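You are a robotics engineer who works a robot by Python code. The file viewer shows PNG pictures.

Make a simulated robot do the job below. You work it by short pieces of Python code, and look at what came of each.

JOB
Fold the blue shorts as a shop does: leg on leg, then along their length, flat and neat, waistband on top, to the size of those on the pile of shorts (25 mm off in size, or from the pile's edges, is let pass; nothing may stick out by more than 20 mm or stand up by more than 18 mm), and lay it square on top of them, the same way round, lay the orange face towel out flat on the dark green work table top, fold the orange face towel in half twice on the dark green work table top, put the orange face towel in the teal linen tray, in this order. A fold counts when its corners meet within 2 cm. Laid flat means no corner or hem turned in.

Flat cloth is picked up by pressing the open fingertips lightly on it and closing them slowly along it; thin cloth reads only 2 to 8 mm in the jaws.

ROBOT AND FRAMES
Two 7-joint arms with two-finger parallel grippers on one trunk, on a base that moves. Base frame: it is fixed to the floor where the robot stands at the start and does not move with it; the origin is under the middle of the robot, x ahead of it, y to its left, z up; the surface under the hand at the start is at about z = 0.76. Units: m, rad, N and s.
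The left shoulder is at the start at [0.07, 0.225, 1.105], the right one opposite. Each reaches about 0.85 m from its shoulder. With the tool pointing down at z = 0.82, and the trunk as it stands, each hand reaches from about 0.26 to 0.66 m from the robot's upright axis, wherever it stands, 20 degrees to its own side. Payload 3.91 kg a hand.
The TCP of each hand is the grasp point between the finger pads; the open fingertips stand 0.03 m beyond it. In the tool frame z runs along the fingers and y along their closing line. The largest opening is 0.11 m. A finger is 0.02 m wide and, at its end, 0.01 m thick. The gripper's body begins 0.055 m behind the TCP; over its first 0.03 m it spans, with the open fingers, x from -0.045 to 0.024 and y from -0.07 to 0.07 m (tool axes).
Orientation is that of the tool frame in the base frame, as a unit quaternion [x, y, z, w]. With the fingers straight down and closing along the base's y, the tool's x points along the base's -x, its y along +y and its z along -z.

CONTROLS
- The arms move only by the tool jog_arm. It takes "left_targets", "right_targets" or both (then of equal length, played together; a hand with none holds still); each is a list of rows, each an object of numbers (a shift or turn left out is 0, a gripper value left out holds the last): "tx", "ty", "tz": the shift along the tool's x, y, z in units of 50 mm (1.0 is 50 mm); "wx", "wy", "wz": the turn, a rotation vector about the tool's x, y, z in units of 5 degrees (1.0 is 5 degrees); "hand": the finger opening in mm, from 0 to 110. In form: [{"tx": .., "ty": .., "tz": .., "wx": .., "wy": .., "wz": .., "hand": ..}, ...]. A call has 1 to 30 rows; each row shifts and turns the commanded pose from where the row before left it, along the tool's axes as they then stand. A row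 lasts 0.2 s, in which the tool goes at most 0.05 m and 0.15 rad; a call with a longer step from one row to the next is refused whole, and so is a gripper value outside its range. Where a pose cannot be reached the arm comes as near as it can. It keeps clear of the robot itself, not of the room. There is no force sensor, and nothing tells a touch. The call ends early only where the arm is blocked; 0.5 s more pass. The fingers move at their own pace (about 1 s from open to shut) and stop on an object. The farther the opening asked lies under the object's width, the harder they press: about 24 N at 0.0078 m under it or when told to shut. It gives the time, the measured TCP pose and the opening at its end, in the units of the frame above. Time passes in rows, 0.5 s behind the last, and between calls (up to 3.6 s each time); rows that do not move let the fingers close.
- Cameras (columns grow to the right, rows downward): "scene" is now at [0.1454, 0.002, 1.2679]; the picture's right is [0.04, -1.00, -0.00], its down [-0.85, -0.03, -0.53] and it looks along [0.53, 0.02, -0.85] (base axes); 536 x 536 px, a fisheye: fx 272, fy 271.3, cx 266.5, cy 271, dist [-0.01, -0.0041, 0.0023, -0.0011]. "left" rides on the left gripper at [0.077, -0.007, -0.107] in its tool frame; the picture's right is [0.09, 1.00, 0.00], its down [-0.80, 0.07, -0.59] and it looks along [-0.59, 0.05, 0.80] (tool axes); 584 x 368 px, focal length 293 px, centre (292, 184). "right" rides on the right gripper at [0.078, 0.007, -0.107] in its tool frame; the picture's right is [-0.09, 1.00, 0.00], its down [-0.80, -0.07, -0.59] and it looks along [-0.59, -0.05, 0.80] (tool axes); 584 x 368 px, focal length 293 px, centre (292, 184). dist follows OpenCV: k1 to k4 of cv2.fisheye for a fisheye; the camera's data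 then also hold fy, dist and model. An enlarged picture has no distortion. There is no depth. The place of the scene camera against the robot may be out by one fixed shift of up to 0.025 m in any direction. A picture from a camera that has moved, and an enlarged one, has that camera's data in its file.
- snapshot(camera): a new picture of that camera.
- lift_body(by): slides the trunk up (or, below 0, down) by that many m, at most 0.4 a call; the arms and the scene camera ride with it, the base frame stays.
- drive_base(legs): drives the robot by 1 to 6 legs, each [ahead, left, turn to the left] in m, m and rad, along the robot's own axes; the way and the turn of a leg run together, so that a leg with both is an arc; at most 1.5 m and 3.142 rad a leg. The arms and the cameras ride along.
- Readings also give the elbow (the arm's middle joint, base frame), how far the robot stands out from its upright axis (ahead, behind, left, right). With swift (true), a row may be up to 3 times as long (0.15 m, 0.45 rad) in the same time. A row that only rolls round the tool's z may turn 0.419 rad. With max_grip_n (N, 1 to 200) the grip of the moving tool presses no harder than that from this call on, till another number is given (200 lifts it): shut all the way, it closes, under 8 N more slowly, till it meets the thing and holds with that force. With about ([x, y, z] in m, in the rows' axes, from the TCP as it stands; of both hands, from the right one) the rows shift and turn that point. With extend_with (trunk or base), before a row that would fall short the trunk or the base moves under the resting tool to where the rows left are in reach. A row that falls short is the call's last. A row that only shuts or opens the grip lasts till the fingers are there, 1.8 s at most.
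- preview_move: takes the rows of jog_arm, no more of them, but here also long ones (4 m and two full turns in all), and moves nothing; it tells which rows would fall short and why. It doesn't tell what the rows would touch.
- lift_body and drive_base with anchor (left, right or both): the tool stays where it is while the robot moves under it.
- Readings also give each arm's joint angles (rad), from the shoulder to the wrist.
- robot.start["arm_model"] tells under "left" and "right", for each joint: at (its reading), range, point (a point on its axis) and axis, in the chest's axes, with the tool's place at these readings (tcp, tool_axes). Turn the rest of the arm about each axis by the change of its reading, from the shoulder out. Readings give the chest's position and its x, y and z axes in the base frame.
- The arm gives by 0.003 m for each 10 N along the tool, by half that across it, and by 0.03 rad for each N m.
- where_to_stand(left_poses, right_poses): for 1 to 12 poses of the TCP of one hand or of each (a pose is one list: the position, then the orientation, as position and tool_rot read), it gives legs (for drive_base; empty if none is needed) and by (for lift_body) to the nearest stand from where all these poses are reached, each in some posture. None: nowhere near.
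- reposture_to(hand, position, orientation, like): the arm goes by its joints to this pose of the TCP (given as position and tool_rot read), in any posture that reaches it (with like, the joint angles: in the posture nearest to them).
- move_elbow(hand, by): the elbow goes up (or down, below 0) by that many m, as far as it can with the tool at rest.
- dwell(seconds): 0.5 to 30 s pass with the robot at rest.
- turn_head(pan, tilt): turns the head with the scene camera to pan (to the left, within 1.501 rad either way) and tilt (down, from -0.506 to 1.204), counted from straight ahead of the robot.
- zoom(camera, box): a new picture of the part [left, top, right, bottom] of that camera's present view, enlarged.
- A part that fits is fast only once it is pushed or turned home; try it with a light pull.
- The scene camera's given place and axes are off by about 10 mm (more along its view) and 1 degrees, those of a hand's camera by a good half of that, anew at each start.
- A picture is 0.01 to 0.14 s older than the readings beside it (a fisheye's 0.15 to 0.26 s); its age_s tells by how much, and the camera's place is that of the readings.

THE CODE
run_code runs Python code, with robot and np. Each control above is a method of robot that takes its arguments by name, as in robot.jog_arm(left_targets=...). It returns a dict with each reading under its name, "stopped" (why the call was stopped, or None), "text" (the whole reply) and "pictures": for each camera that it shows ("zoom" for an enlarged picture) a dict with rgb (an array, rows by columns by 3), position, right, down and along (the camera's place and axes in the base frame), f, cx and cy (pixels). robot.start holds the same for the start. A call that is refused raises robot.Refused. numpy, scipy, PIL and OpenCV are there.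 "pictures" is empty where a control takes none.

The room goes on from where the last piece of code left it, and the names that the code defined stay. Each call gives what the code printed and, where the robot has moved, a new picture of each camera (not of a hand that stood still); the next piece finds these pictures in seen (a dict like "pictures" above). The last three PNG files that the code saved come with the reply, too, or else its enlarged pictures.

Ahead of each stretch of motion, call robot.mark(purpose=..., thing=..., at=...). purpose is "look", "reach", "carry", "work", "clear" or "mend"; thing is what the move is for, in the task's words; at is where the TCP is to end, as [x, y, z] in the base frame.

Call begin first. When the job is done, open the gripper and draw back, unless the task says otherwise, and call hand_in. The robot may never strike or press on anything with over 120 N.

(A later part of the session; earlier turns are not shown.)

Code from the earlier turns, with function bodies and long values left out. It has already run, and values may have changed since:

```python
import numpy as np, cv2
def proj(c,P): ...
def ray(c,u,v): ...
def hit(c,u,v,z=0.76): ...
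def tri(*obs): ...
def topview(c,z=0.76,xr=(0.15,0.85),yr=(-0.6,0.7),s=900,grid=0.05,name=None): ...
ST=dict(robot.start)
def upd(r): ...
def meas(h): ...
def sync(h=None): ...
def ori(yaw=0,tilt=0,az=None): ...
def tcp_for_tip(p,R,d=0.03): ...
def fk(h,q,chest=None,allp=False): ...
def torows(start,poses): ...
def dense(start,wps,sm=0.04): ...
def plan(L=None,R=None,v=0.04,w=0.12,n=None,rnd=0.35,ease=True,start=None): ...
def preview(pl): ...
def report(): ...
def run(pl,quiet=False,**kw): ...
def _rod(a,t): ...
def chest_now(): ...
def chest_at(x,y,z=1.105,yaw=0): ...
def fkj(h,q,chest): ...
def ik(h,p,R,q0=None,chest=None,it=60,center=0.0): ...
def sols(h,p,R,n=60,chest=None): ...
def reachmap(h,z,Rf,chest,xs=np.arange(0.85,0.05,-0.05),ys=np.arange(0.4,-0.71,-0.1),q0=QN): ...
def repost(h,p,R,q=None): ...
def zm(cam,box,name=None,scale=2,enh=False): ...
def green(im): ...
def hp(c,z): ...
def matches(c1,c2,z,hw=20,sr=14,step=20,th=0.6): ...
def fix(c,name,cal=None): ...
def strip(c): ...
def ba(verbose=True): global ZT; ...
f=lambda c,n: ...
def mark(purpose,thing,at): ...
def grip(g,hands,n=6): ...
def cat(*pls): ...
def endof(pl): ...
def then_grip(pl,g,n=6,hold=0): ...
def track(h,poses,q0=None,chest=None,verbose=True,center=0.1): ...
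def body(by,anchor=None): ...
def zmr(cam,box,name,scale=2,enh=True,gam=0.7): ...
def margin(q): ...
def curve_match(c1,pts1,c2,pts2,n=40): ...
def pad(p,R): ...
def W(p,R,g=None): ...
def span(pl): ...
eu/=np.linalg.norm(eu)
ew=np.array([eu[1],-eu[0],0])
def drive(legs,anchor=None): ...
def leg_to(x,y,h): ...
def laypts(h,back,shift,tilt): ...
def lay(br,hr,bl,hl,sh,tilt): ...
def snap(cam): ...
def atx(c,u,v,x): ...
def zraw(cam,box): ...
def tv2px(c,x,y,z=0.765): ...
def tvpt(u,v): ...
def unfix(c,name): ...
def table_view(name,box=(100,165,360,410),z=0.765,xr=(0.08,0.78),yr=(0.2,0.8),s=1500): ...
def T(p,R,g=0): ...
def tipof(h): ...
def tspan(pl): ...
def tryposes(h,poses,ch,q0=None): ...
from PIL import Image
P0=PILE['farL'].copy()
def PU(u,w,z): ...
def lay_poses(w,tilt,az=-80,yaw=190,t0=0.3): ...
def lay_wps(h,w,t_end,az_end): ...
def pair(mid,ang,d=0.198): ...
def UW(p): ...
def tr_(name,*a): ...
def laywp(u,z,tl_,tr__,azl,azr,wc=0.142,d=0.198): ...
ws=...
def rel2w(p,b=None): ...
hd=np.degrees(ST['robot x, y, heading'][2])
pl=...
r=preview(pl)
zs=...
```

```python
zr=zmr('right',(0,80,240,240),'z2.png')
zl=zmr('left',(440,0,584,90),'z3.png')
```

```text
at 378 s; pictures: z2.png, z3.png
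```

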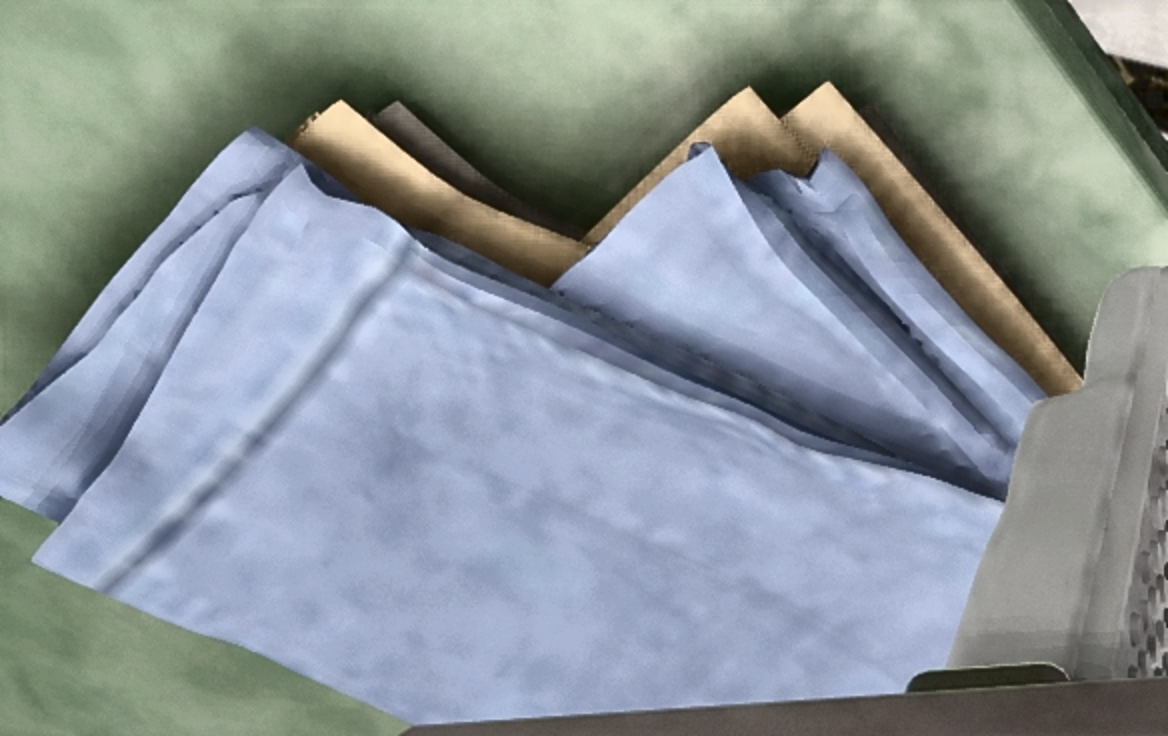

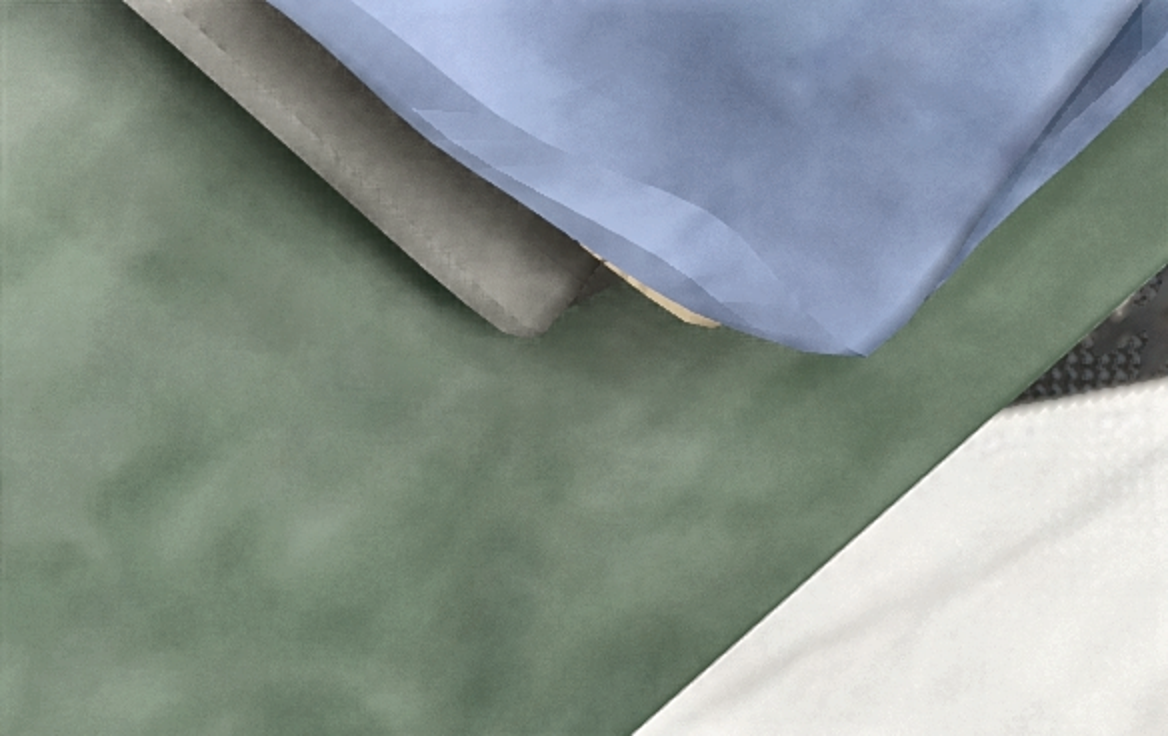

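```python
tr_('tan waistN',(zs,821,394),(zr,342,100))
tr_('tan leg1',(zs,921,636),(zr,750,87))
tr_('tan leg2',(zs,941,687),(zr,828,82))
tr_('grey waistN',(zs,806,424),(zr,398,101))
tr_('blue B waist near',(zs,806,365),(zr,302,165))
tr_('blue A waist near',(zs,802,338),(zr,251,128))
tr_('blue waist far outer',(zs,442,150),(zr,32,561))
tr_('blue waist far inner',(zs,492,126),(zr,-8,490))
tr_('blue band near',(zs,767,417),(zr,412,240))
tr_('A hem',(zs,921,600),(zr,709,145))
tr_('B hem',(zs,921,677),(zr,826,148))
tr_('tan nearL',(zs,587,975),(zl,700,326))
tr_('grey nearL',(zs,540,990),(zl,525,336))
tr_('blue nearL',(zs,581,931),(zl,866,356))
```

```text
tan waistN [ 0.321 -0.23   0.785] uwz [0.26  0.198 0.785] [0.003 0.003]
tan leg1 [ 0.213 -0.18   0.784] uwz [0.192 0.296 0.784] [0.0021 0.0021]
tan leg2 [ 0.193 -0.171  0.782] uwz [0.179 0.314 0.782] [0.0021 0.0021]
grey waistN [ 0.319 -0.223  0.77 ] uwz [0.252 0.199 0.77 ] [0.0035 0.0035]
blue B waist near [ 0.327 -0.222  0.808] uwz [0.252 0.191 0.808] [0.0027 0.0027]
blue A waist near [ 0.342 -0.236  0.797] uwz [0.269 0.179 0.797] [0.0039 0.0039]
blue waist far outer [ 0.503 -0.166  0.826] uwz [0.229 0.007 0.826] [0.0033 0.0033]
blue waist far inner [ 0.5   -0.191  0.821] uwz [0.253 0.015 0.821] [0.0073 0.0073]
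blue band near [ 0.319 -0.191  0.807] uwz [0.221 0.193 0.807] [0.0025 0.0025]
A hem [ 0.218 -0.176  0.813] uwz [0.188 0.29  0.813] [0.0017 0.0017]
B hem [ 0.197 -0.159  0.8  ] uwz [0.168 0.308 0.8  ] [0.0021 0.0021]
tan nearL [0.195 0.014 0.78 ] uwz [-0.003  0.279  0.78 ] [0.0011 0.0011]
grey nearL [0.204 0.027 0.765] uwz [-0.014  0.267  0.765] [0.0008 0.0008]
blue nearL [0.2   0.015 0.818] uwz [-0.003  0.274  0.818] [0.0005 0.0005]
at 378 s; pictures: none, as the robot has not moved
```

```python
zsA=zraw('scene',(215,220,340,345)); zrA=zr
mark('reach','blue shorts',[0.33,-0.21,0.96])
drive([leg_to(-0.07,0.06,0.0)])
body(-0.10)
report()
c=snap('scene'); Image.fromarray(c['rgb']).resize((1072,1072)).save('s.png')
print(zsA.keys(), zsA['rgb'].shape, zs['rgb'].shape)
```

```text
left [0.3467 0.3097 0.9523] err [ 0. -0. -0.] rot err 0.1 open 0.0398 q [ 1.99  0.96 -2.08  2.05 -1.31  0.13 -0.78]
right [ 0.3102 -0.2014  0.9525] err [ 0. -0.  0.] rot err 0.1 open 0.0215 q [ 2.    1.16 -2.06  2.19 -1.39  0.08  0.66]
t 382.4 base [-0.0715, 0.0645, 0.003] chest [-0.0676, 0.0659, 1.2187]
dict_keys(['position', 'right', 'down', 'along', 'f', 'cx', 'cy', 'age_s', 'rgb']) (536, 536, 3) (1072, 1072, 3)
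at 382 s; pictures: scene, right, left, s.png
```

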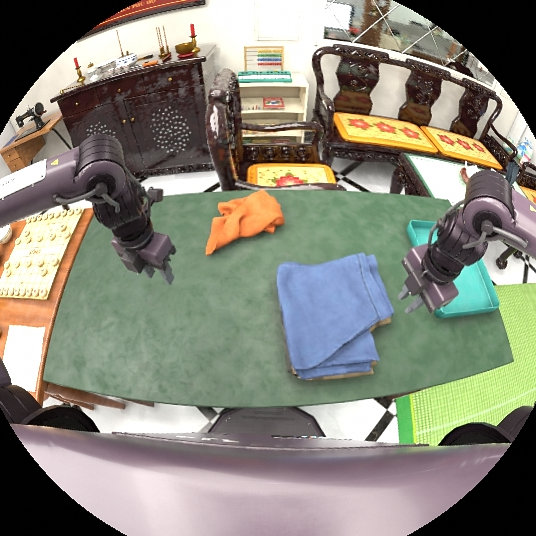

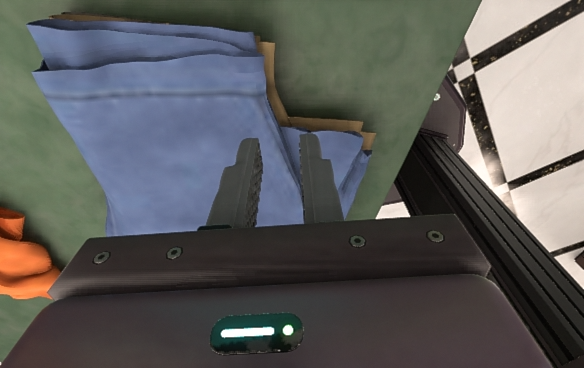

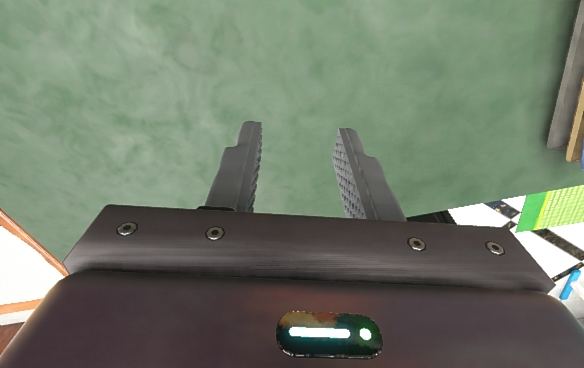

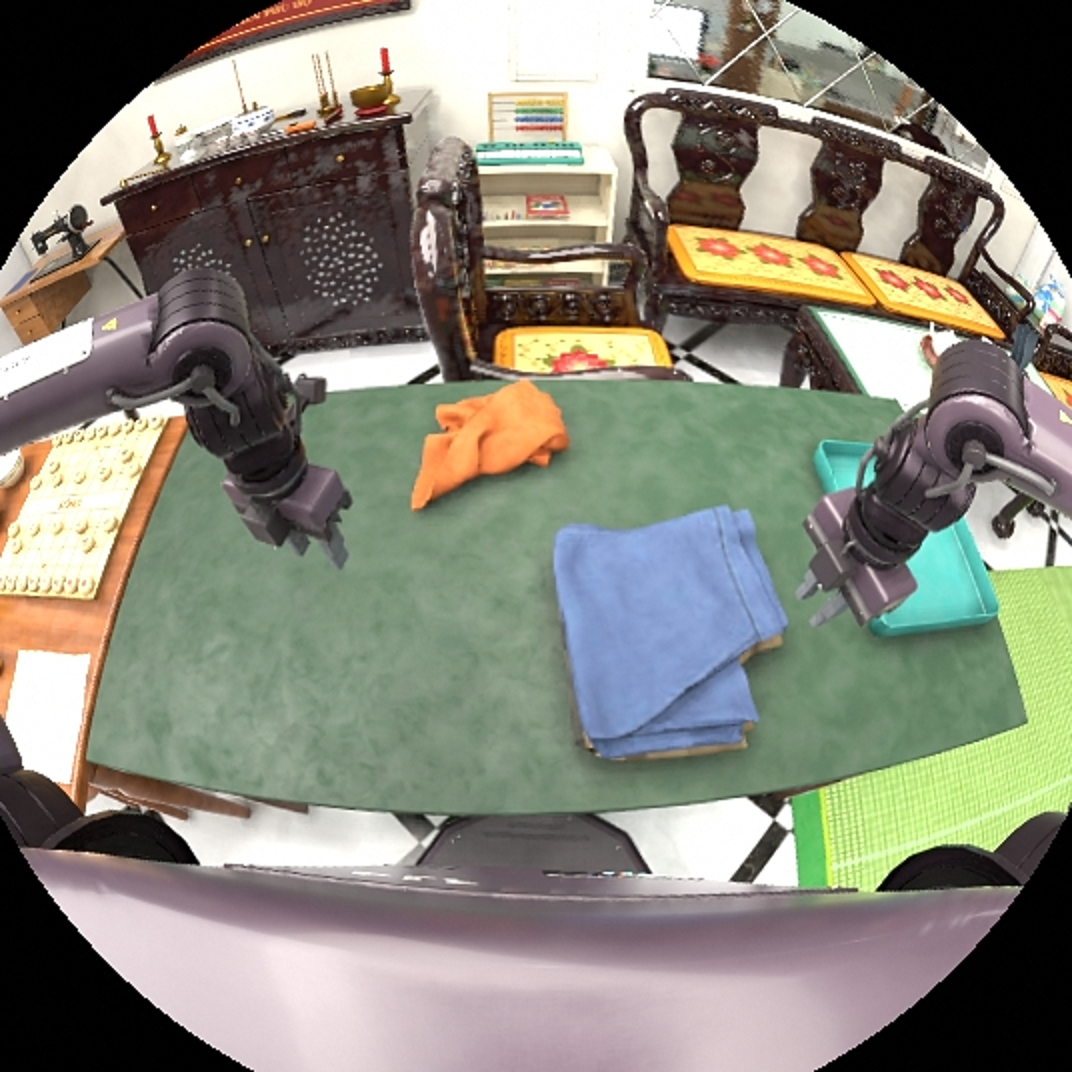

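```python
zsB=zmr('scene',(265,245,405,390),'z1.png')
zrB=zmr('right',(10,0,400,240),'z2.png')
import cv2
def projN(c,P):
    d=P-np.array(c['position'])
    x=d@np.array(c['right']); y=d@np.array(c['down']); z=d@np.array(c['along'])
    return c['cx']+c['f']*x/z, c['cy']+c['f']*y/z
def rect(c,U,Wg,z):
    P=P0[None,None,:]+U[...,None]*eu+Wg[...,None]*ew; P[...,2]=z
    u,v=projN(c,P)
    g=c['rgb'].astype(np.float32).mean(2)
    return cv2.remap(g,u.astype(np.float32),v.astype(np.float32),cv2.INTER_LINEAR,borderValue=0)
def hmap(c1,c2,zs_=np.arange(0.755,0.85,0.002),res=0.001,sig=10):
    us=np.arange(-0.04,0.31,res); ws=np.arange(-0.04,0.34,res)
    U,Wg=np.meshgrid(us,ws)
    sc=[]
    G=lambda a,s:cv2.GaussianBlur(a,(0,0),s)
    for z in zs_:
        a=rect(c1,U,Wg,z); b=rect(c2,U,Wg,z)
        a=G(a,1.2)-G(a,6); b=G(b,1.2)-G(b,6)
        a=a/np.sqrt(G(a*a,4)+0.5); b=b/np.sqrt(G(b*b,4)+0.5)
        sc.append(G(a*b,sig)/np.sqrt(G(a*a,sig)*G(b*b,sig)+1e-6))
    sc=np.array(sc); k=sc.argmax(0)
    return us,ws,zs_[k],sc.max(0)
def showh(us,ws,H,S,step=20,thr=0.4):
    print('w\\u  '+' '.join('%4d'%round(u*1000) for u in us[40:320:step]))
    for i in range(40,360,step):
        print('%4d '%round(ws[i]*1000)+' '.join(('%4d'%round(H[i,j]*1000) if S[i,j]>thr else '   .') for j in range(40,320,step)))
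print(zs['f'],zs['cx'],zsB['f'])
HB=hmap(zs,zsB); showh(*HB)
HC=hmap(zsB,zrB); showh(*HC)
```

```text
1959.0 428.3 1704.6
w\u     0   20   40   60   80  100  120  140  160  180  200  220  240  260
   0    .  821  813  805  797  803  805  807  811  819  825  827  823  815
  20  829  833  829  821  819  819  823  825  829  835  839  837  833  827
  40  833  833  831  829  831  833  835  835  837  839  839  839  837  829
  60  831  833  831  831  833  839  837  833  831  829  829  835  829  817
  80  831  837  839  839  833  833  835  835  831  827  825  829  825  815
 100  831  831  845  817  833  833  831  843  831  827  823  829  827  817
 120  829  829  829  819  821  825  833  829  837  825  825  823  827  819
 140  831  829  829  821  829  823  821  825  837  827  825  821  825  819
 160  831  837  829  829  833  825  825  833  837  829  827  823  825  819
 180  829  821  829  843  847  835  825  825  831  827  825  827  825  819
 200  831  829  823  833  821  831  825  829  831  827  823  817  809  803
 220  827  829  821  835  829  831  831  833  829  821  813  825  807  785
 240  831  829  827  835  831  835  833  833  831  825  817  797  781  783
 260  835  827  829  833  835  833  831  827  827  825  815  795  783  783
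 280  805  827  829  831  833  827  823  823  813  823  811  793  777  783
 300  817  819  831  845  839  827  825  815  807  799  789  779  779  783
w\u     0   20   40   60   80  100  120  140  160  180  200  220  240  260
   0    .    .    .    .  787  797  801  811  811  813  813    .  783  781
  20  771    .    .    .  807  809  811  815  817  815  823  825  821  781
  40  765  821    .  815  817  817  817  817  815  815    .  821  821  819
  60  763  789    .    .  817  817  815  815  813  811  811  811  811  767
  80  785  791    .  811  815  815  815  815  813  809  807  807  809  771
 100  785  793    .  809    .    .  811  813  815  809  805  805  811  773
 120  785  817    .  845  783    .  809  811  813  811  805  805  757  775
 140  783  819  819    .    .    .    .  849  811  809  805  805  807    .
 160  781    .    .    .    .    .    .    .    .    .  805  805  807  825
 180  781    .    .    .    .  821    .    .    .  815  807  807  809  787
 200  779  811  811    .    .  809    .    .  815  815  813  783  777    .
 220  777  765  765    .    .  811  811  821  823  805  791  787  849    .
 240  777  801    .    .    .  817  831  849    .    .  791    .  821  849
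 260  775  803    .    .    .    .  833    .    .  805  791    .    .    .
 280    .    .    .    .    .  765  803  805  809  811  791  777  761    .
 300    .    .    .    .    .  801  803  805  775  779  781  773  769    .
at 382 s; pictures: z1.png, z2.png
```

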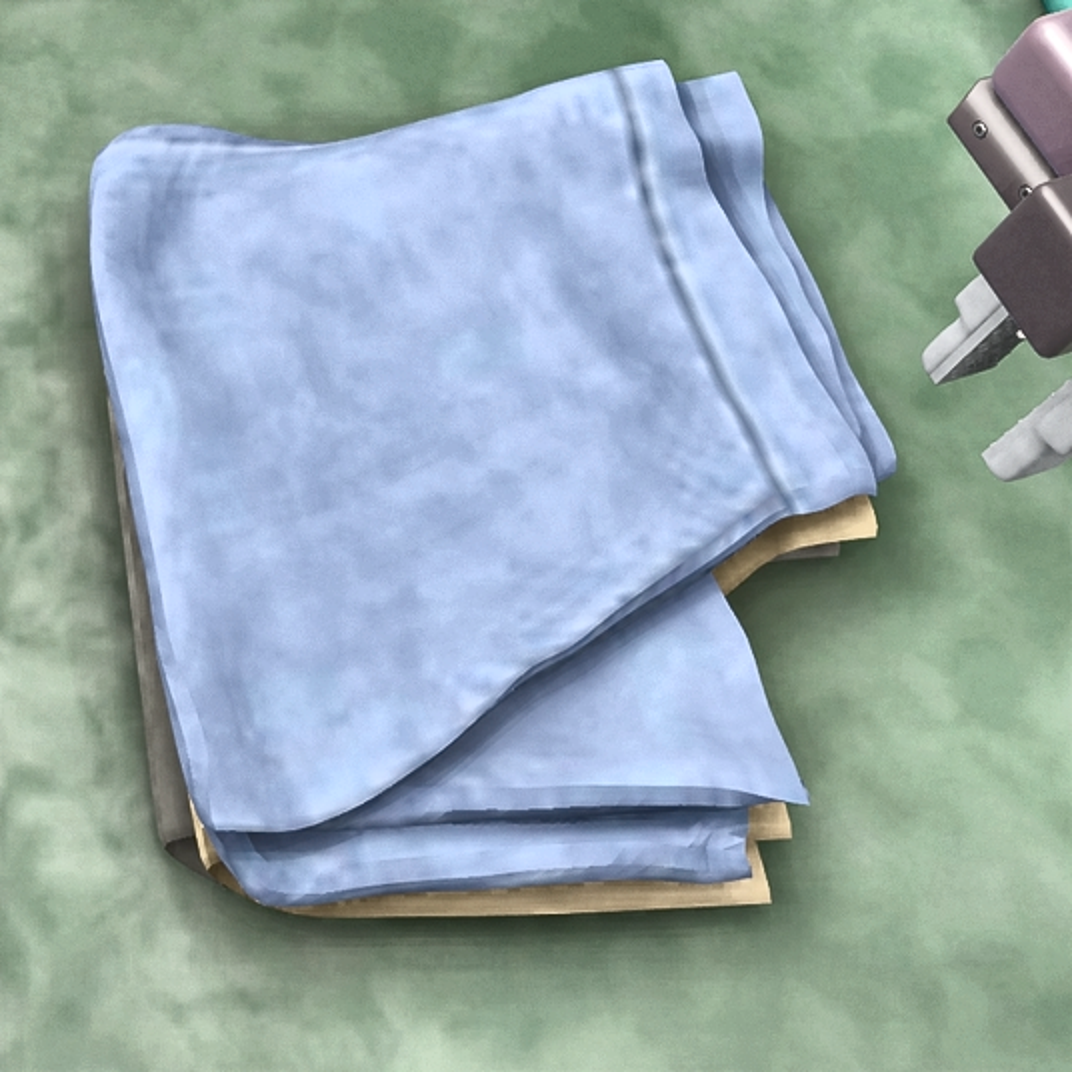

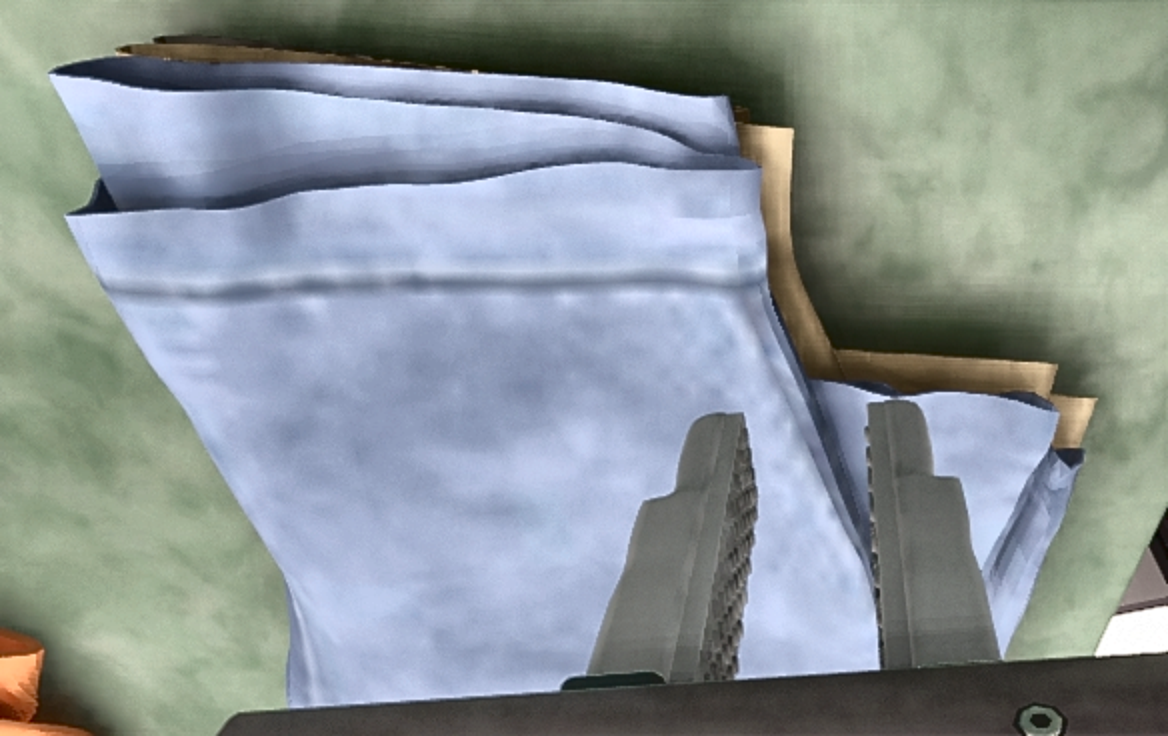

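```python
Rp=ori(100,8,-20)
pP=PU(0.226,0.026,0.79)
pl=plan(R=[T(PU(0.232,0.06,0.875),Rp,0),T(PU(0.226,0.026,0.835),Rp,0),T(pP,Rp,0)],v=[0.04,0.03,0.01])
pl=then_grip(pl,0,n=3,hold=2)
r=preview(pl)
if 'every row' in r['text']:
    mark('work','blue shorts',pP+[0,0,0.03])
    run(pl)
    zr=zmr('right',(120,40,440,240),'z2.png')
else: print(r['text'])
```

```text
16 rows: every row is in reach
left [0.3463 0.3089 0.9517] err [-0.4 -0.8 -0.6] rot err 0.2 open 0.0398 q [ 1.98  0.95 -2.08  2.05 -1.31  0.12 -0.78]
right [ 0.4805 -0.1673  0.8293] err [ 0.1 -1.9  9.6] rot err 0.3 open 0.0002 q [ 1.64  0.63 -2.14  1.46 -1.   -0.02  0.68]
t 385.6 base [-0.0715, 0.0645, 0.003] chest [-0.069, 0.0683, 1.2213]
at 386 s; pictures: scene, right, z2.png
```

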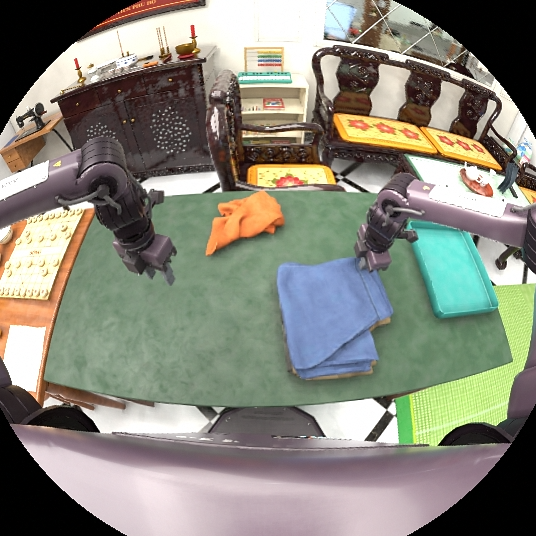

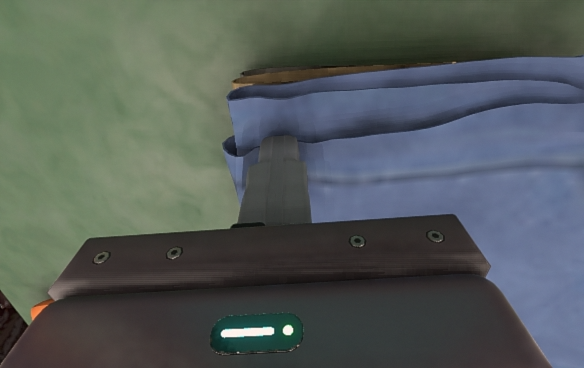

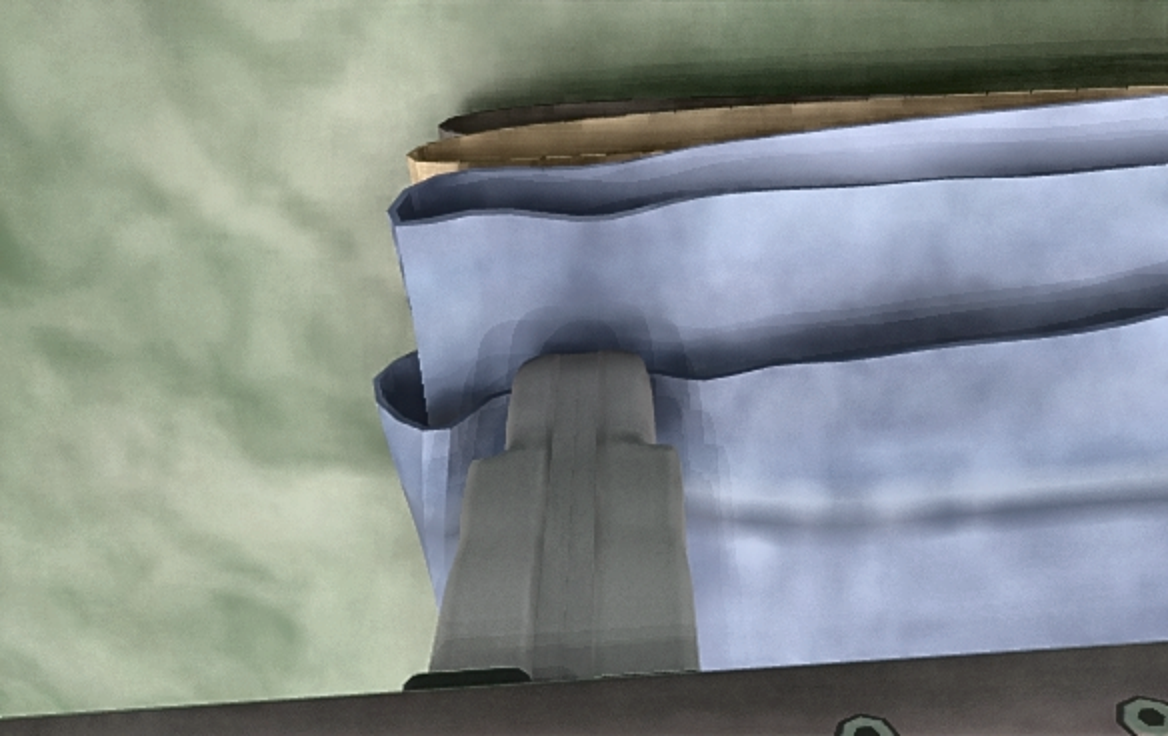

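```python
pl=plan(R=[T(PU(0.226,0.026,0.825),Rp,0),T(PU(0.235,0.05,0.86),Rp,0)],v=[0.015,0.03])
mark('clear','blue shorts',PU(0.235,0.05,0.89))
run(pl)
zr=zmr('right',(100,30,420,230),'z2.png')
zsB=zmr('scene',(265,245,405,390),'z1.png')
```

```text
left [0.348  0.3072 0.9507] err [ 1.3 -2.5 -1.6] rot err 0.0 open 0.0398 q [ 1.99  0.96 -2.08  2.06 -1.32  0.13 -0.77]
right [ 0.4592 -0.1807  0.8906] err [ 0.8 -2.2  0.9] rot err 0.4 open 0.0002 q [ 1.82  0.76 -2.13  1.67 -1.12  0.    0.73]
t 387.1 base [-0.0715, 0.0646, 0.003] chest [-0.0658, 0.0664, 1.2163]
at 387 s; pictures: scene, right, z2.png, z1.png
```

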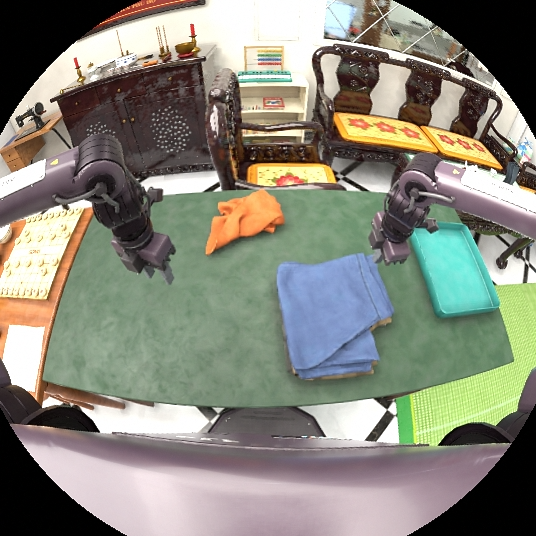

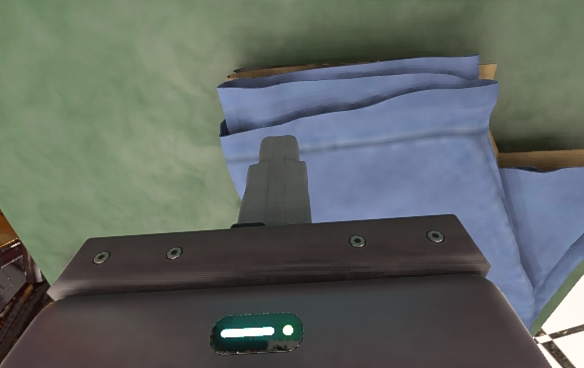

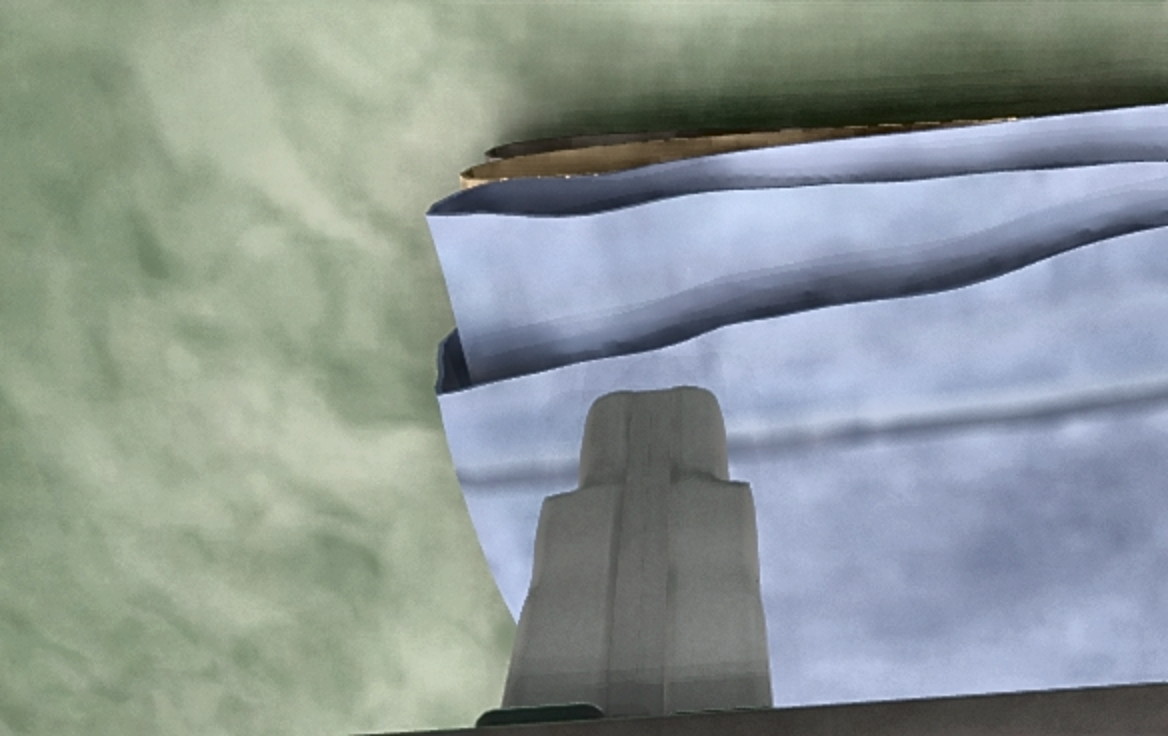

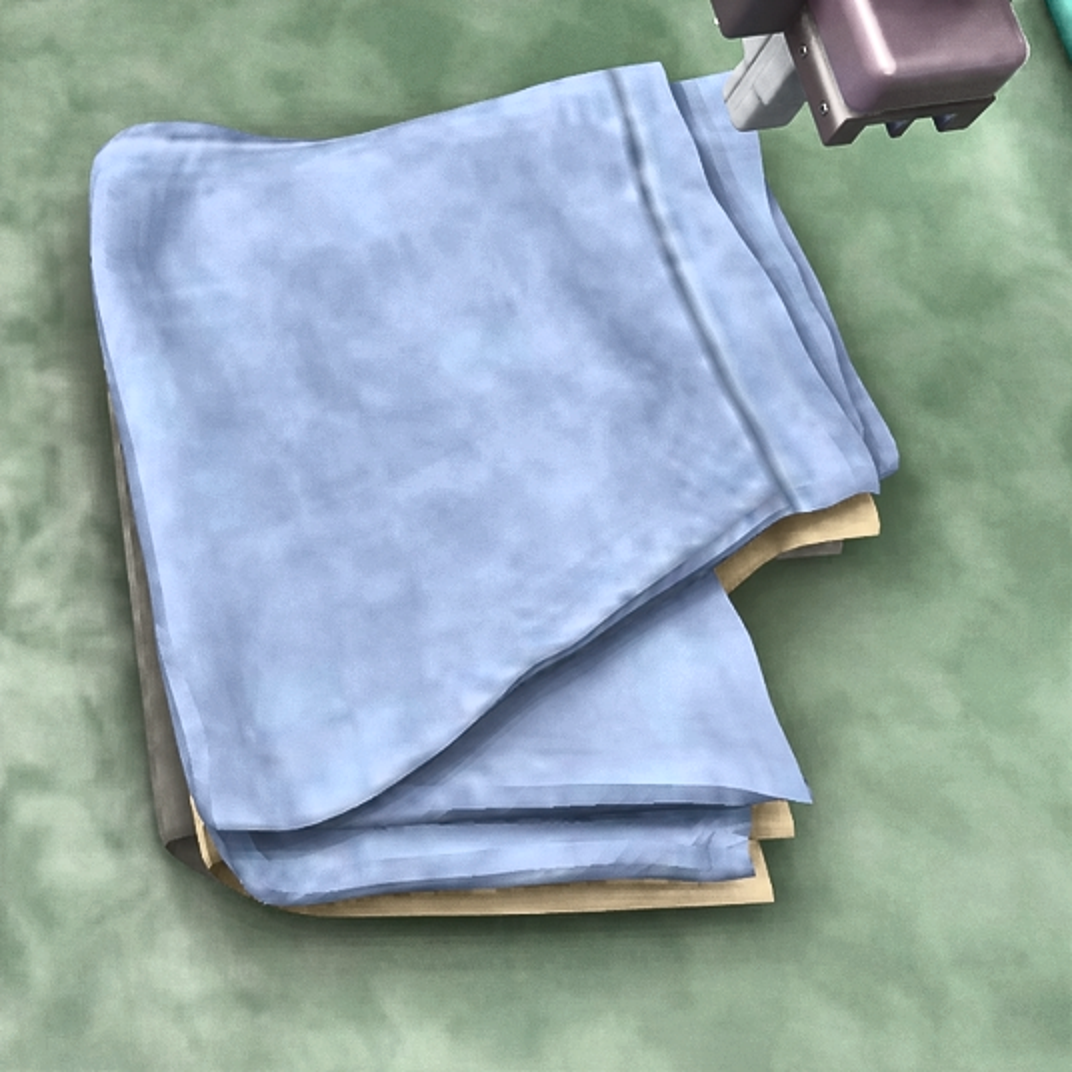

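```python
zr2=zmr('right',(200,30,584,270),'z3.png')
tr_('waist far outer',(zsB,659,61),(zr,439,393))
HC=hmap(zsB,zr2,sig=8); showh(*HC)
```

```text
waist far outer [ 0.51  -0.165  0.821] uwz [0.229 0.001 0.821] [0.0001 0.0001]
w\u     0   20   40   60   80  100  120  140  160  180  200  220  240  260
   0    .    .    .    .    .    .    .    .  767  801  819  819  779  777
  20    .  769  773    .  787    .    .    .    .    .    .  817  815  761
  40    .  759  771    .    .  793    .    .  835    .    .  797  813  811
  60    .  761    .    .    .  763  787    .  849  759    .  771  809  841
  80    .  761  769    .    .  831    .  817  837  807  805  807  809  831
 100    .    .    .  781  817    .  779  809  813  767  805  805  811  775
 120    .    .    .  781    .    .  849    .  811  809  805  805  807  791
 140    .  755    .  755    .    .  833  777    .  811  805  805  763  823
 160    .  757    .    .    .    .    .    .  849    .  805  805  763  825
 180    .  757  765    .    .  803    .  793  795  807  805  807  807    .
 200    .  757    .  767  807    .    .  811  813  805  805  781    .    .
 220    .  755  757    .  803    .  811  807  805  807  791    .  791  791
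 240    .  757  757    .  801  809  809  803  807  807  791  791  789  791
 260    .    .    .    .  799  805  805  757    .    .  791    .    .    .
 280    .    .    .    .  765  803    .  805  793    .    .    .    .    .
 300    .    .    .    .  777  787  789    .    .    .    .    .    .    .
at 387 s; pictures: z3.png
```

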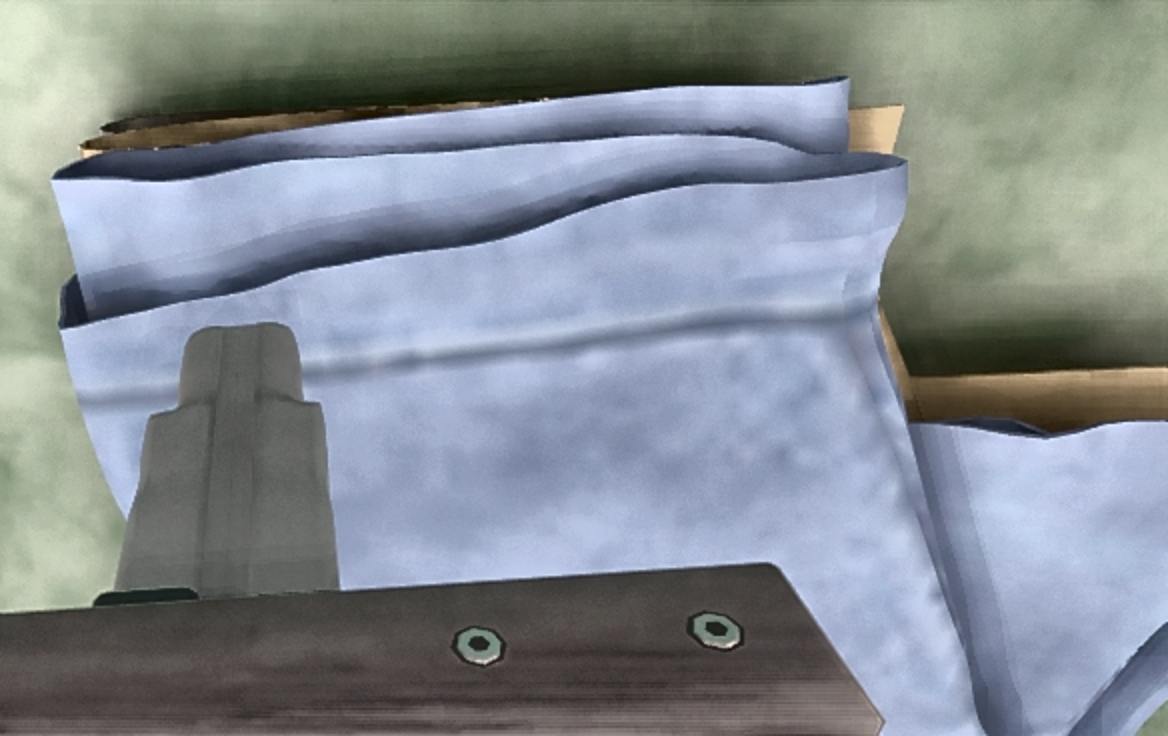

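```python
tr_('B waist near',(zsB,879,491),(zr2,907,162))
tr_('A waist near',(zsB,900,466),(zr2,849,78))
tr_('tan waistN',(zsB,879,536),(zr2,904,105))
zt=zmr('scene',(195,175,295,265),'z1.png',gam=1.0)
table_view('tv.png',box=(185,165,305,275),z=0.78,xr=(0.45,0.85),yr=(-0.02,0.36),s=2600)
```

```text
B waist near [ 0.332 -0.222  0.806] uwz [0.253 0.185 0.806] [0.001 0.001]
A waist near [ 0.346 -0.236  0.798] uwz [0.269 0.174 0.798] [0.0013 0.0013]
tan waistN [ 0.325 -0.23   0.782] uwz [0.26  0.194 0.782] [0.0014 0.0014]
at 387 s; pictures: z1.png, tv.png
```

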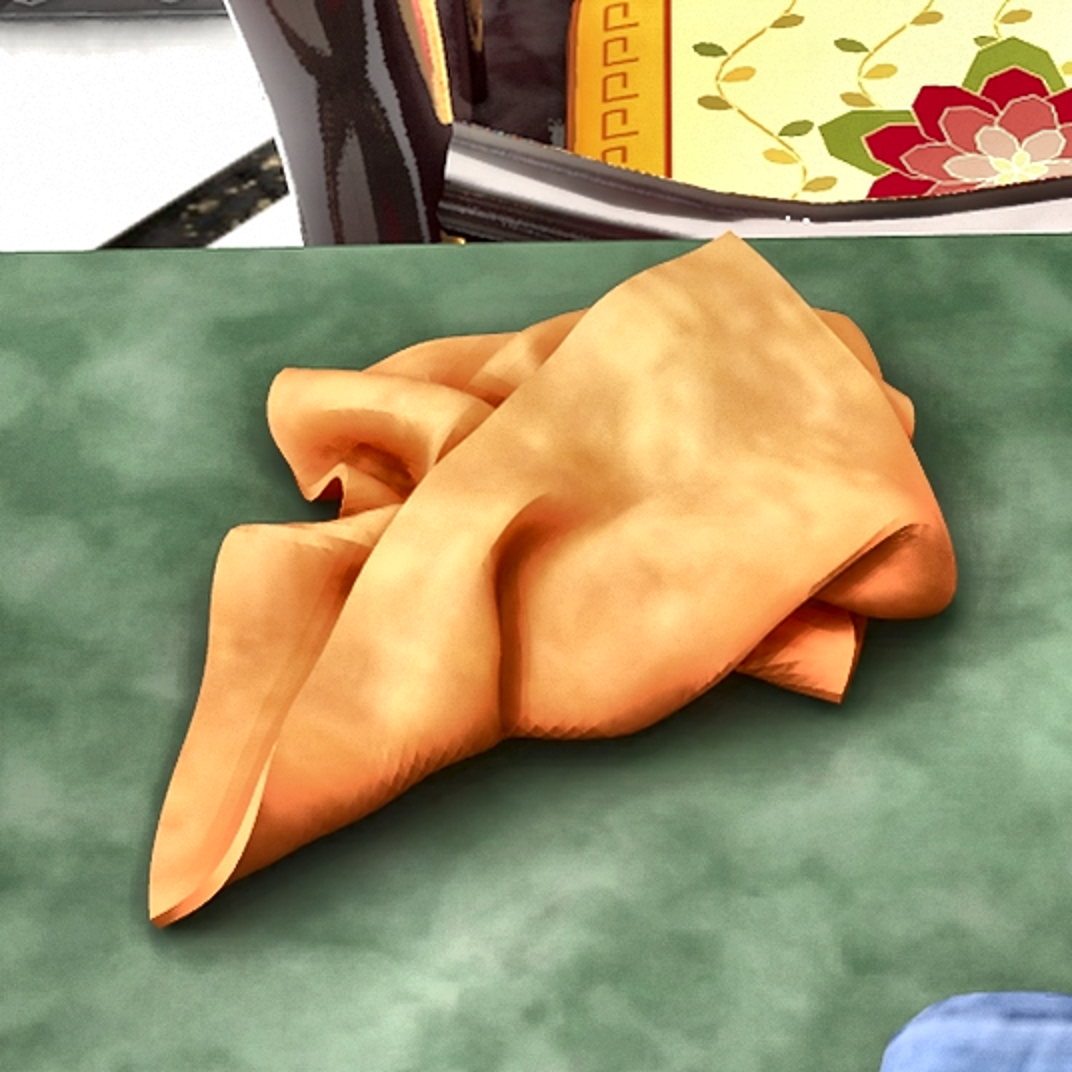

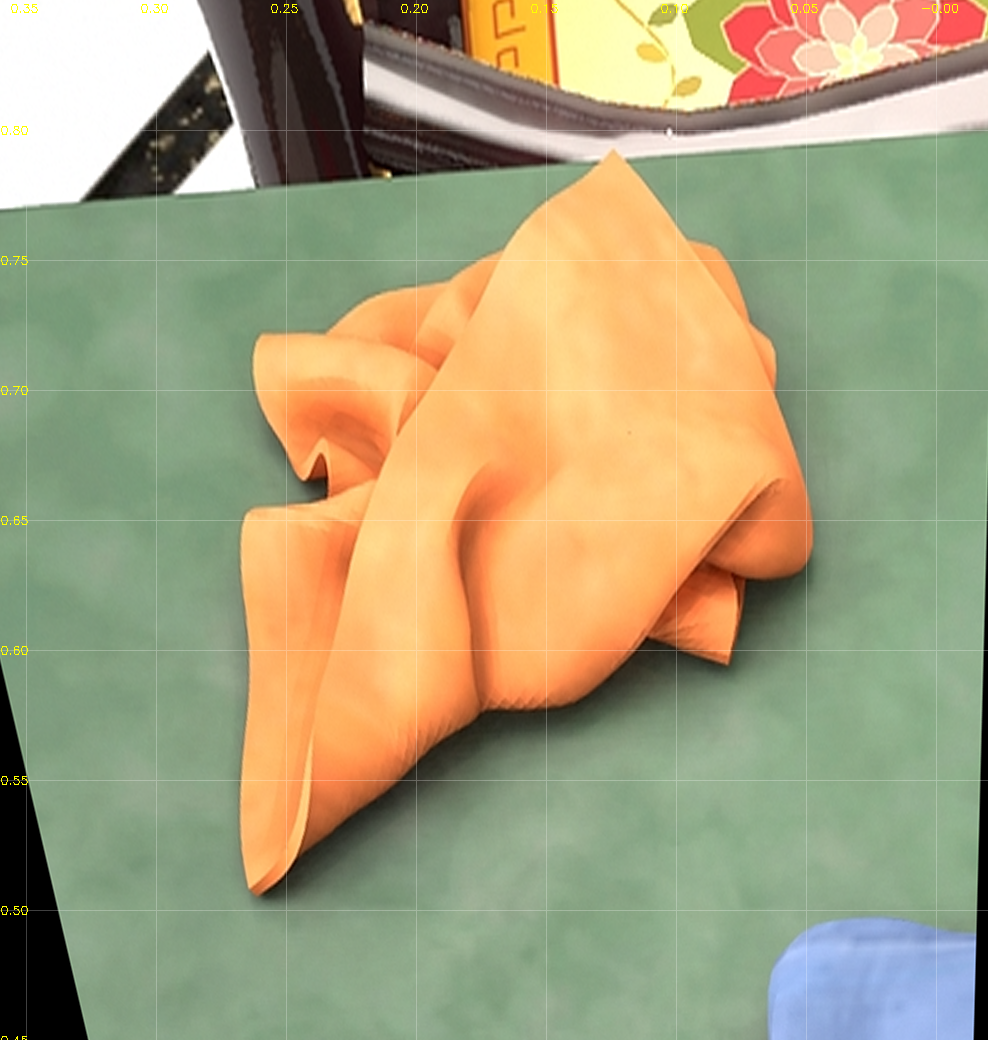

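```python
C1=np.array([0.522,0.268,0.762]); C2=np.array([0.753,0.120,0.814])
print(proj(zt,C1),proj(zt,C2))
for (x,y,h) in [(-0.02,0.21,0.0),(-0.02,0.25,0.0),(-0.02,0.3,0.0),(-0.02,0.25,0.15)]:
  for z in (1.1,1.16,1.22):
    ch=chest_at(x,y,z,h)
    o=[]
    for tilt in (20,30,40):
        Rr=ori(180,tilt,5)
        b=tryposes('right',[T([0.70,0.11,0.88],Rr),T([0.735,0.12,0.795],Rr),T([0.66,0.12,1.0],Rr)],ch,q0=ST['right_joint angles'])
        o.append(np.round(b[0],3).tolist())
    Rl=ori(330,0,0)
    a=tryposes('left',[T([0.545,0.255,0.85],Rl),T([0.545,0.255,0.76],Rl)],ch,q0=ST['left_joint angles'])
    print((x,y,h),z,'R',o,'L',np.round(a[0],3),a[1])
print(ST['trunk travel left (down, up)'])
```

```text
[157.45645287 915.94667465] [732.9338416  229.38540247]
(-0.02, 0.21, 0.0) 1.1 R [[0.0, -0.13], [0.0, -0.17], [0.0, -0.22]] L [ 0.   -0.04] [1.7, 0.1, -2.0, 1.1, -1.3, 0.3, 2.1]
(-0.02, 0.21, 0.0) 1.16 R [[0.0, -0.02], [0.0, -0.2], [0.0, -0.26]] L [ 0.   -0.09] [1.5, 0.1, -1.9, 1.0, -1.2, 0.1, 2.0]
(-0.02, 0.21, 0.0) 1.22 R [[0.053, -0.02], [0.0, -0.24], [0.0, -0.33]] L [ 0.   -0.14] [1.4, 0.1, -1.8, 0.8, -1.2, 0.0, 1.9]
(-0.02, 0.25, 0.0) 1.1 R [[0.0, -0.11], [0.0, -0.17], [0.0, -0.23]] L [ 0.   -0.03] [1.7, -0.0, -2.0, 1.0, -1.3, 0.3, 2.1]
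(-0.02, 0.25, 0.0) 1.16 R [[0.0, -0.15], [0.0, -0.21], [0.0, -0.28]] L [ 0.   -0.08] [1.5, -0.0, -1.9, 0.9, -1.3, 0.2, 2.0]
(-0.02, 0.25, 0.0) 1.22 R [[0.007, -0.02], [0.0, -0.25], [0.0, -0.36]] L [ 0.   -0.13] [1.3, -0.1, -1.8, 0.7, -1.2, 0.1, 1.9]
(-0.02, 0.3, 0.0) 1.1 R [[0.0, -0.11], [0.0, -0.17], [0.0, -0.24]] L [ 0.   -0.02] [1.6, -0.2, -2.0, 0.8, -1.3, 0.3, 2.1]
(-0.02, 0.3, 0.0) 1.16 R [[0.0, -0.13], [0.0, -0.21], [0.0, -0.3]] L [ 0.   -0.06] [1.5, -0.2, -1.9, 0.6, -1.3, 0.2, 2.0]
(-0.02, 0.3, 0.0) 1.22 R [[0.0, -0.03], [0.0, -0.27], [0.0, -0.4]] L [ 0.   -0.05] [0.7, -0.3, -0.3, 0.8, -0.5, -1.5, 0.4]
(-0.02, 0.25, 0.15) 1.1 R [[0.0, -0.11], [0.0, -0.13], [0.0, -0.17]] L [ 0.   -0.02] [1.6, -0.3, -2.0, 0.7, -1.3, 0.4, 1.9]
(-0.02, 0.25, 0.15) 1.16 R [[0.0, -0.12], [0.0, -0.17], [0.0, -0.23]] L [ 0.   -0.02] [1.5, -0.4, -2.0, 0.5, -1.3, 0.3, 1.8]
(-0.02, 0.25, 0.15) 1.22 R [[0.0, -0.15], [0.0, -0.22], [0.0, -0.33]] L [ 0.   -0.02] [0.7, -0.3, -0.4, 0.8, -0.4, -1.5, 0.2]
[-0.713, 0.227]
at 387 s; pictures: none, as the robot has not moved
```

```python
mark('reach','orange face towel',[0.51,0.0,0.89])
drive([leg_to(-0.02,0.245,0.0)])
report()
zt2=zmr('scene',(240,170,350,280),'z1.png',gam=1.0)
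```

```text
left [0.3982 0.4841 0.9505] err [0. 0. 0.] rot err 0.0 open 0.0398 q [ 1.99  0.96 -2.08  2.06 -1.32  0.13 -0.77]
right [ 0.5067 -0.0045  0.889 ] err [0. 0. 0.] rot err 0.0 open 0.0002 q [ 1.82  0.76 -2.13  1.67 -1.12  0.    0.73]
t 389.2 base [-0.022, 0.246, 0.003] chest [-0.0162, 0.2453, 1.2172]
at 389 s; pictures: scene, right, left, z1.png
```

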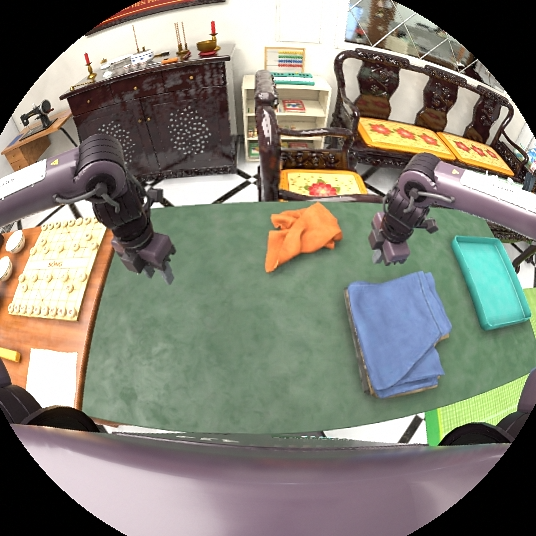

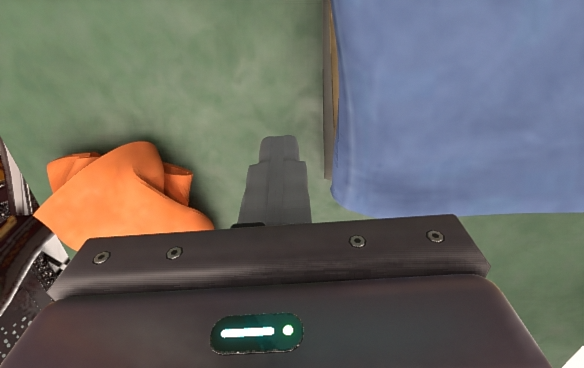

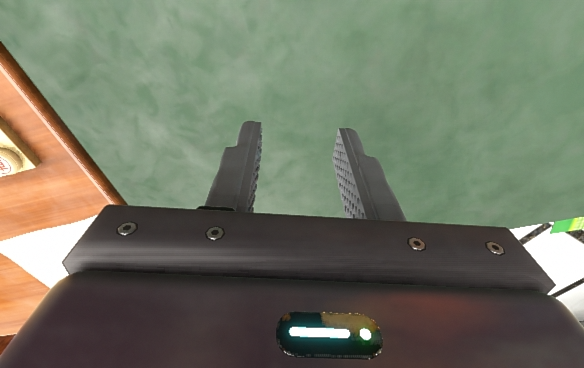

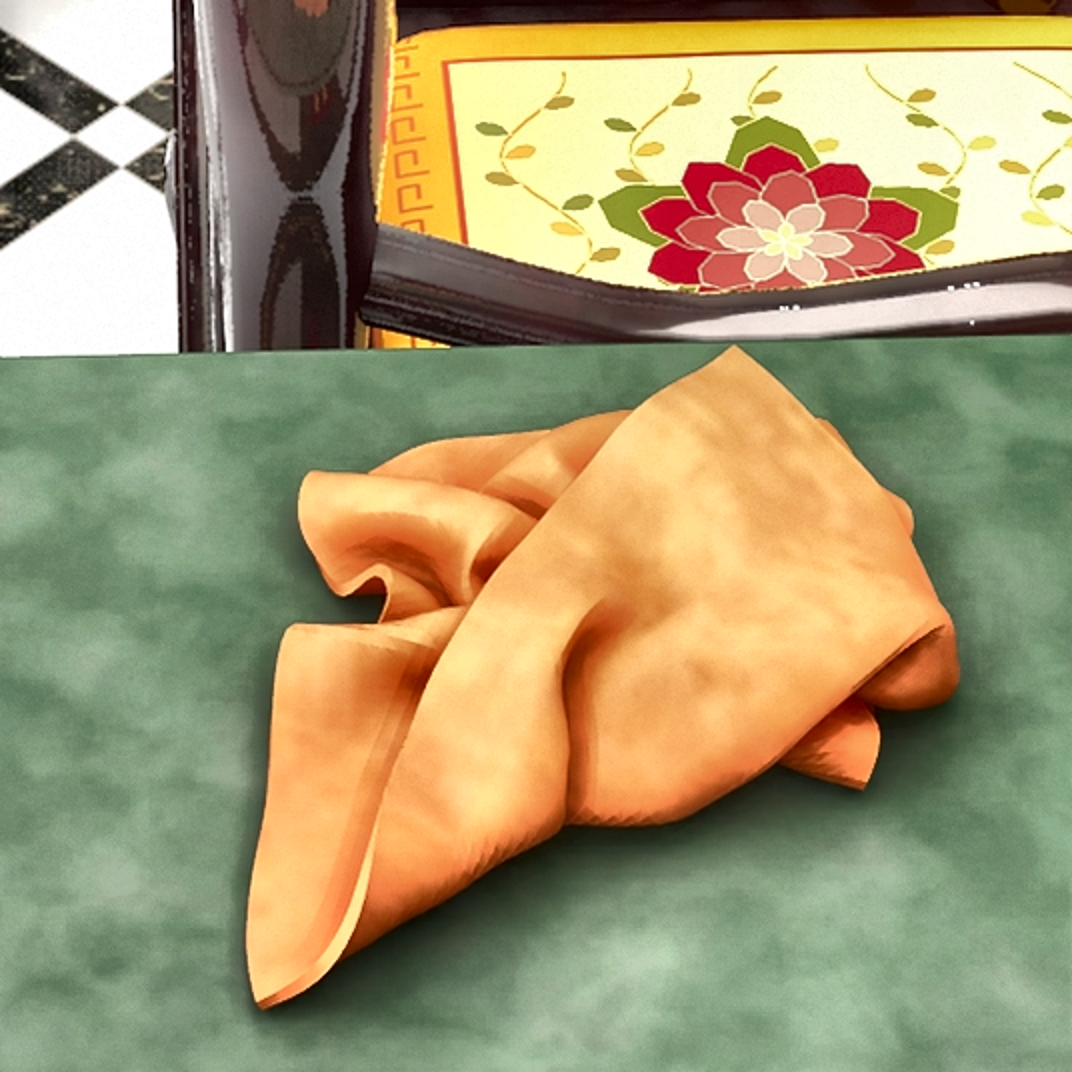

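```python
zr=zmr('right',(20,120,240,260),'z2.png',gam=1.0)
zr3=zmr('right',(290,100,480,240),'z3.png')
zs3=zmr('scene',(335,260,415,340),'z1.png')
```

```text
at 389 s; pictures: z2.png, z3.png, z1.png
```

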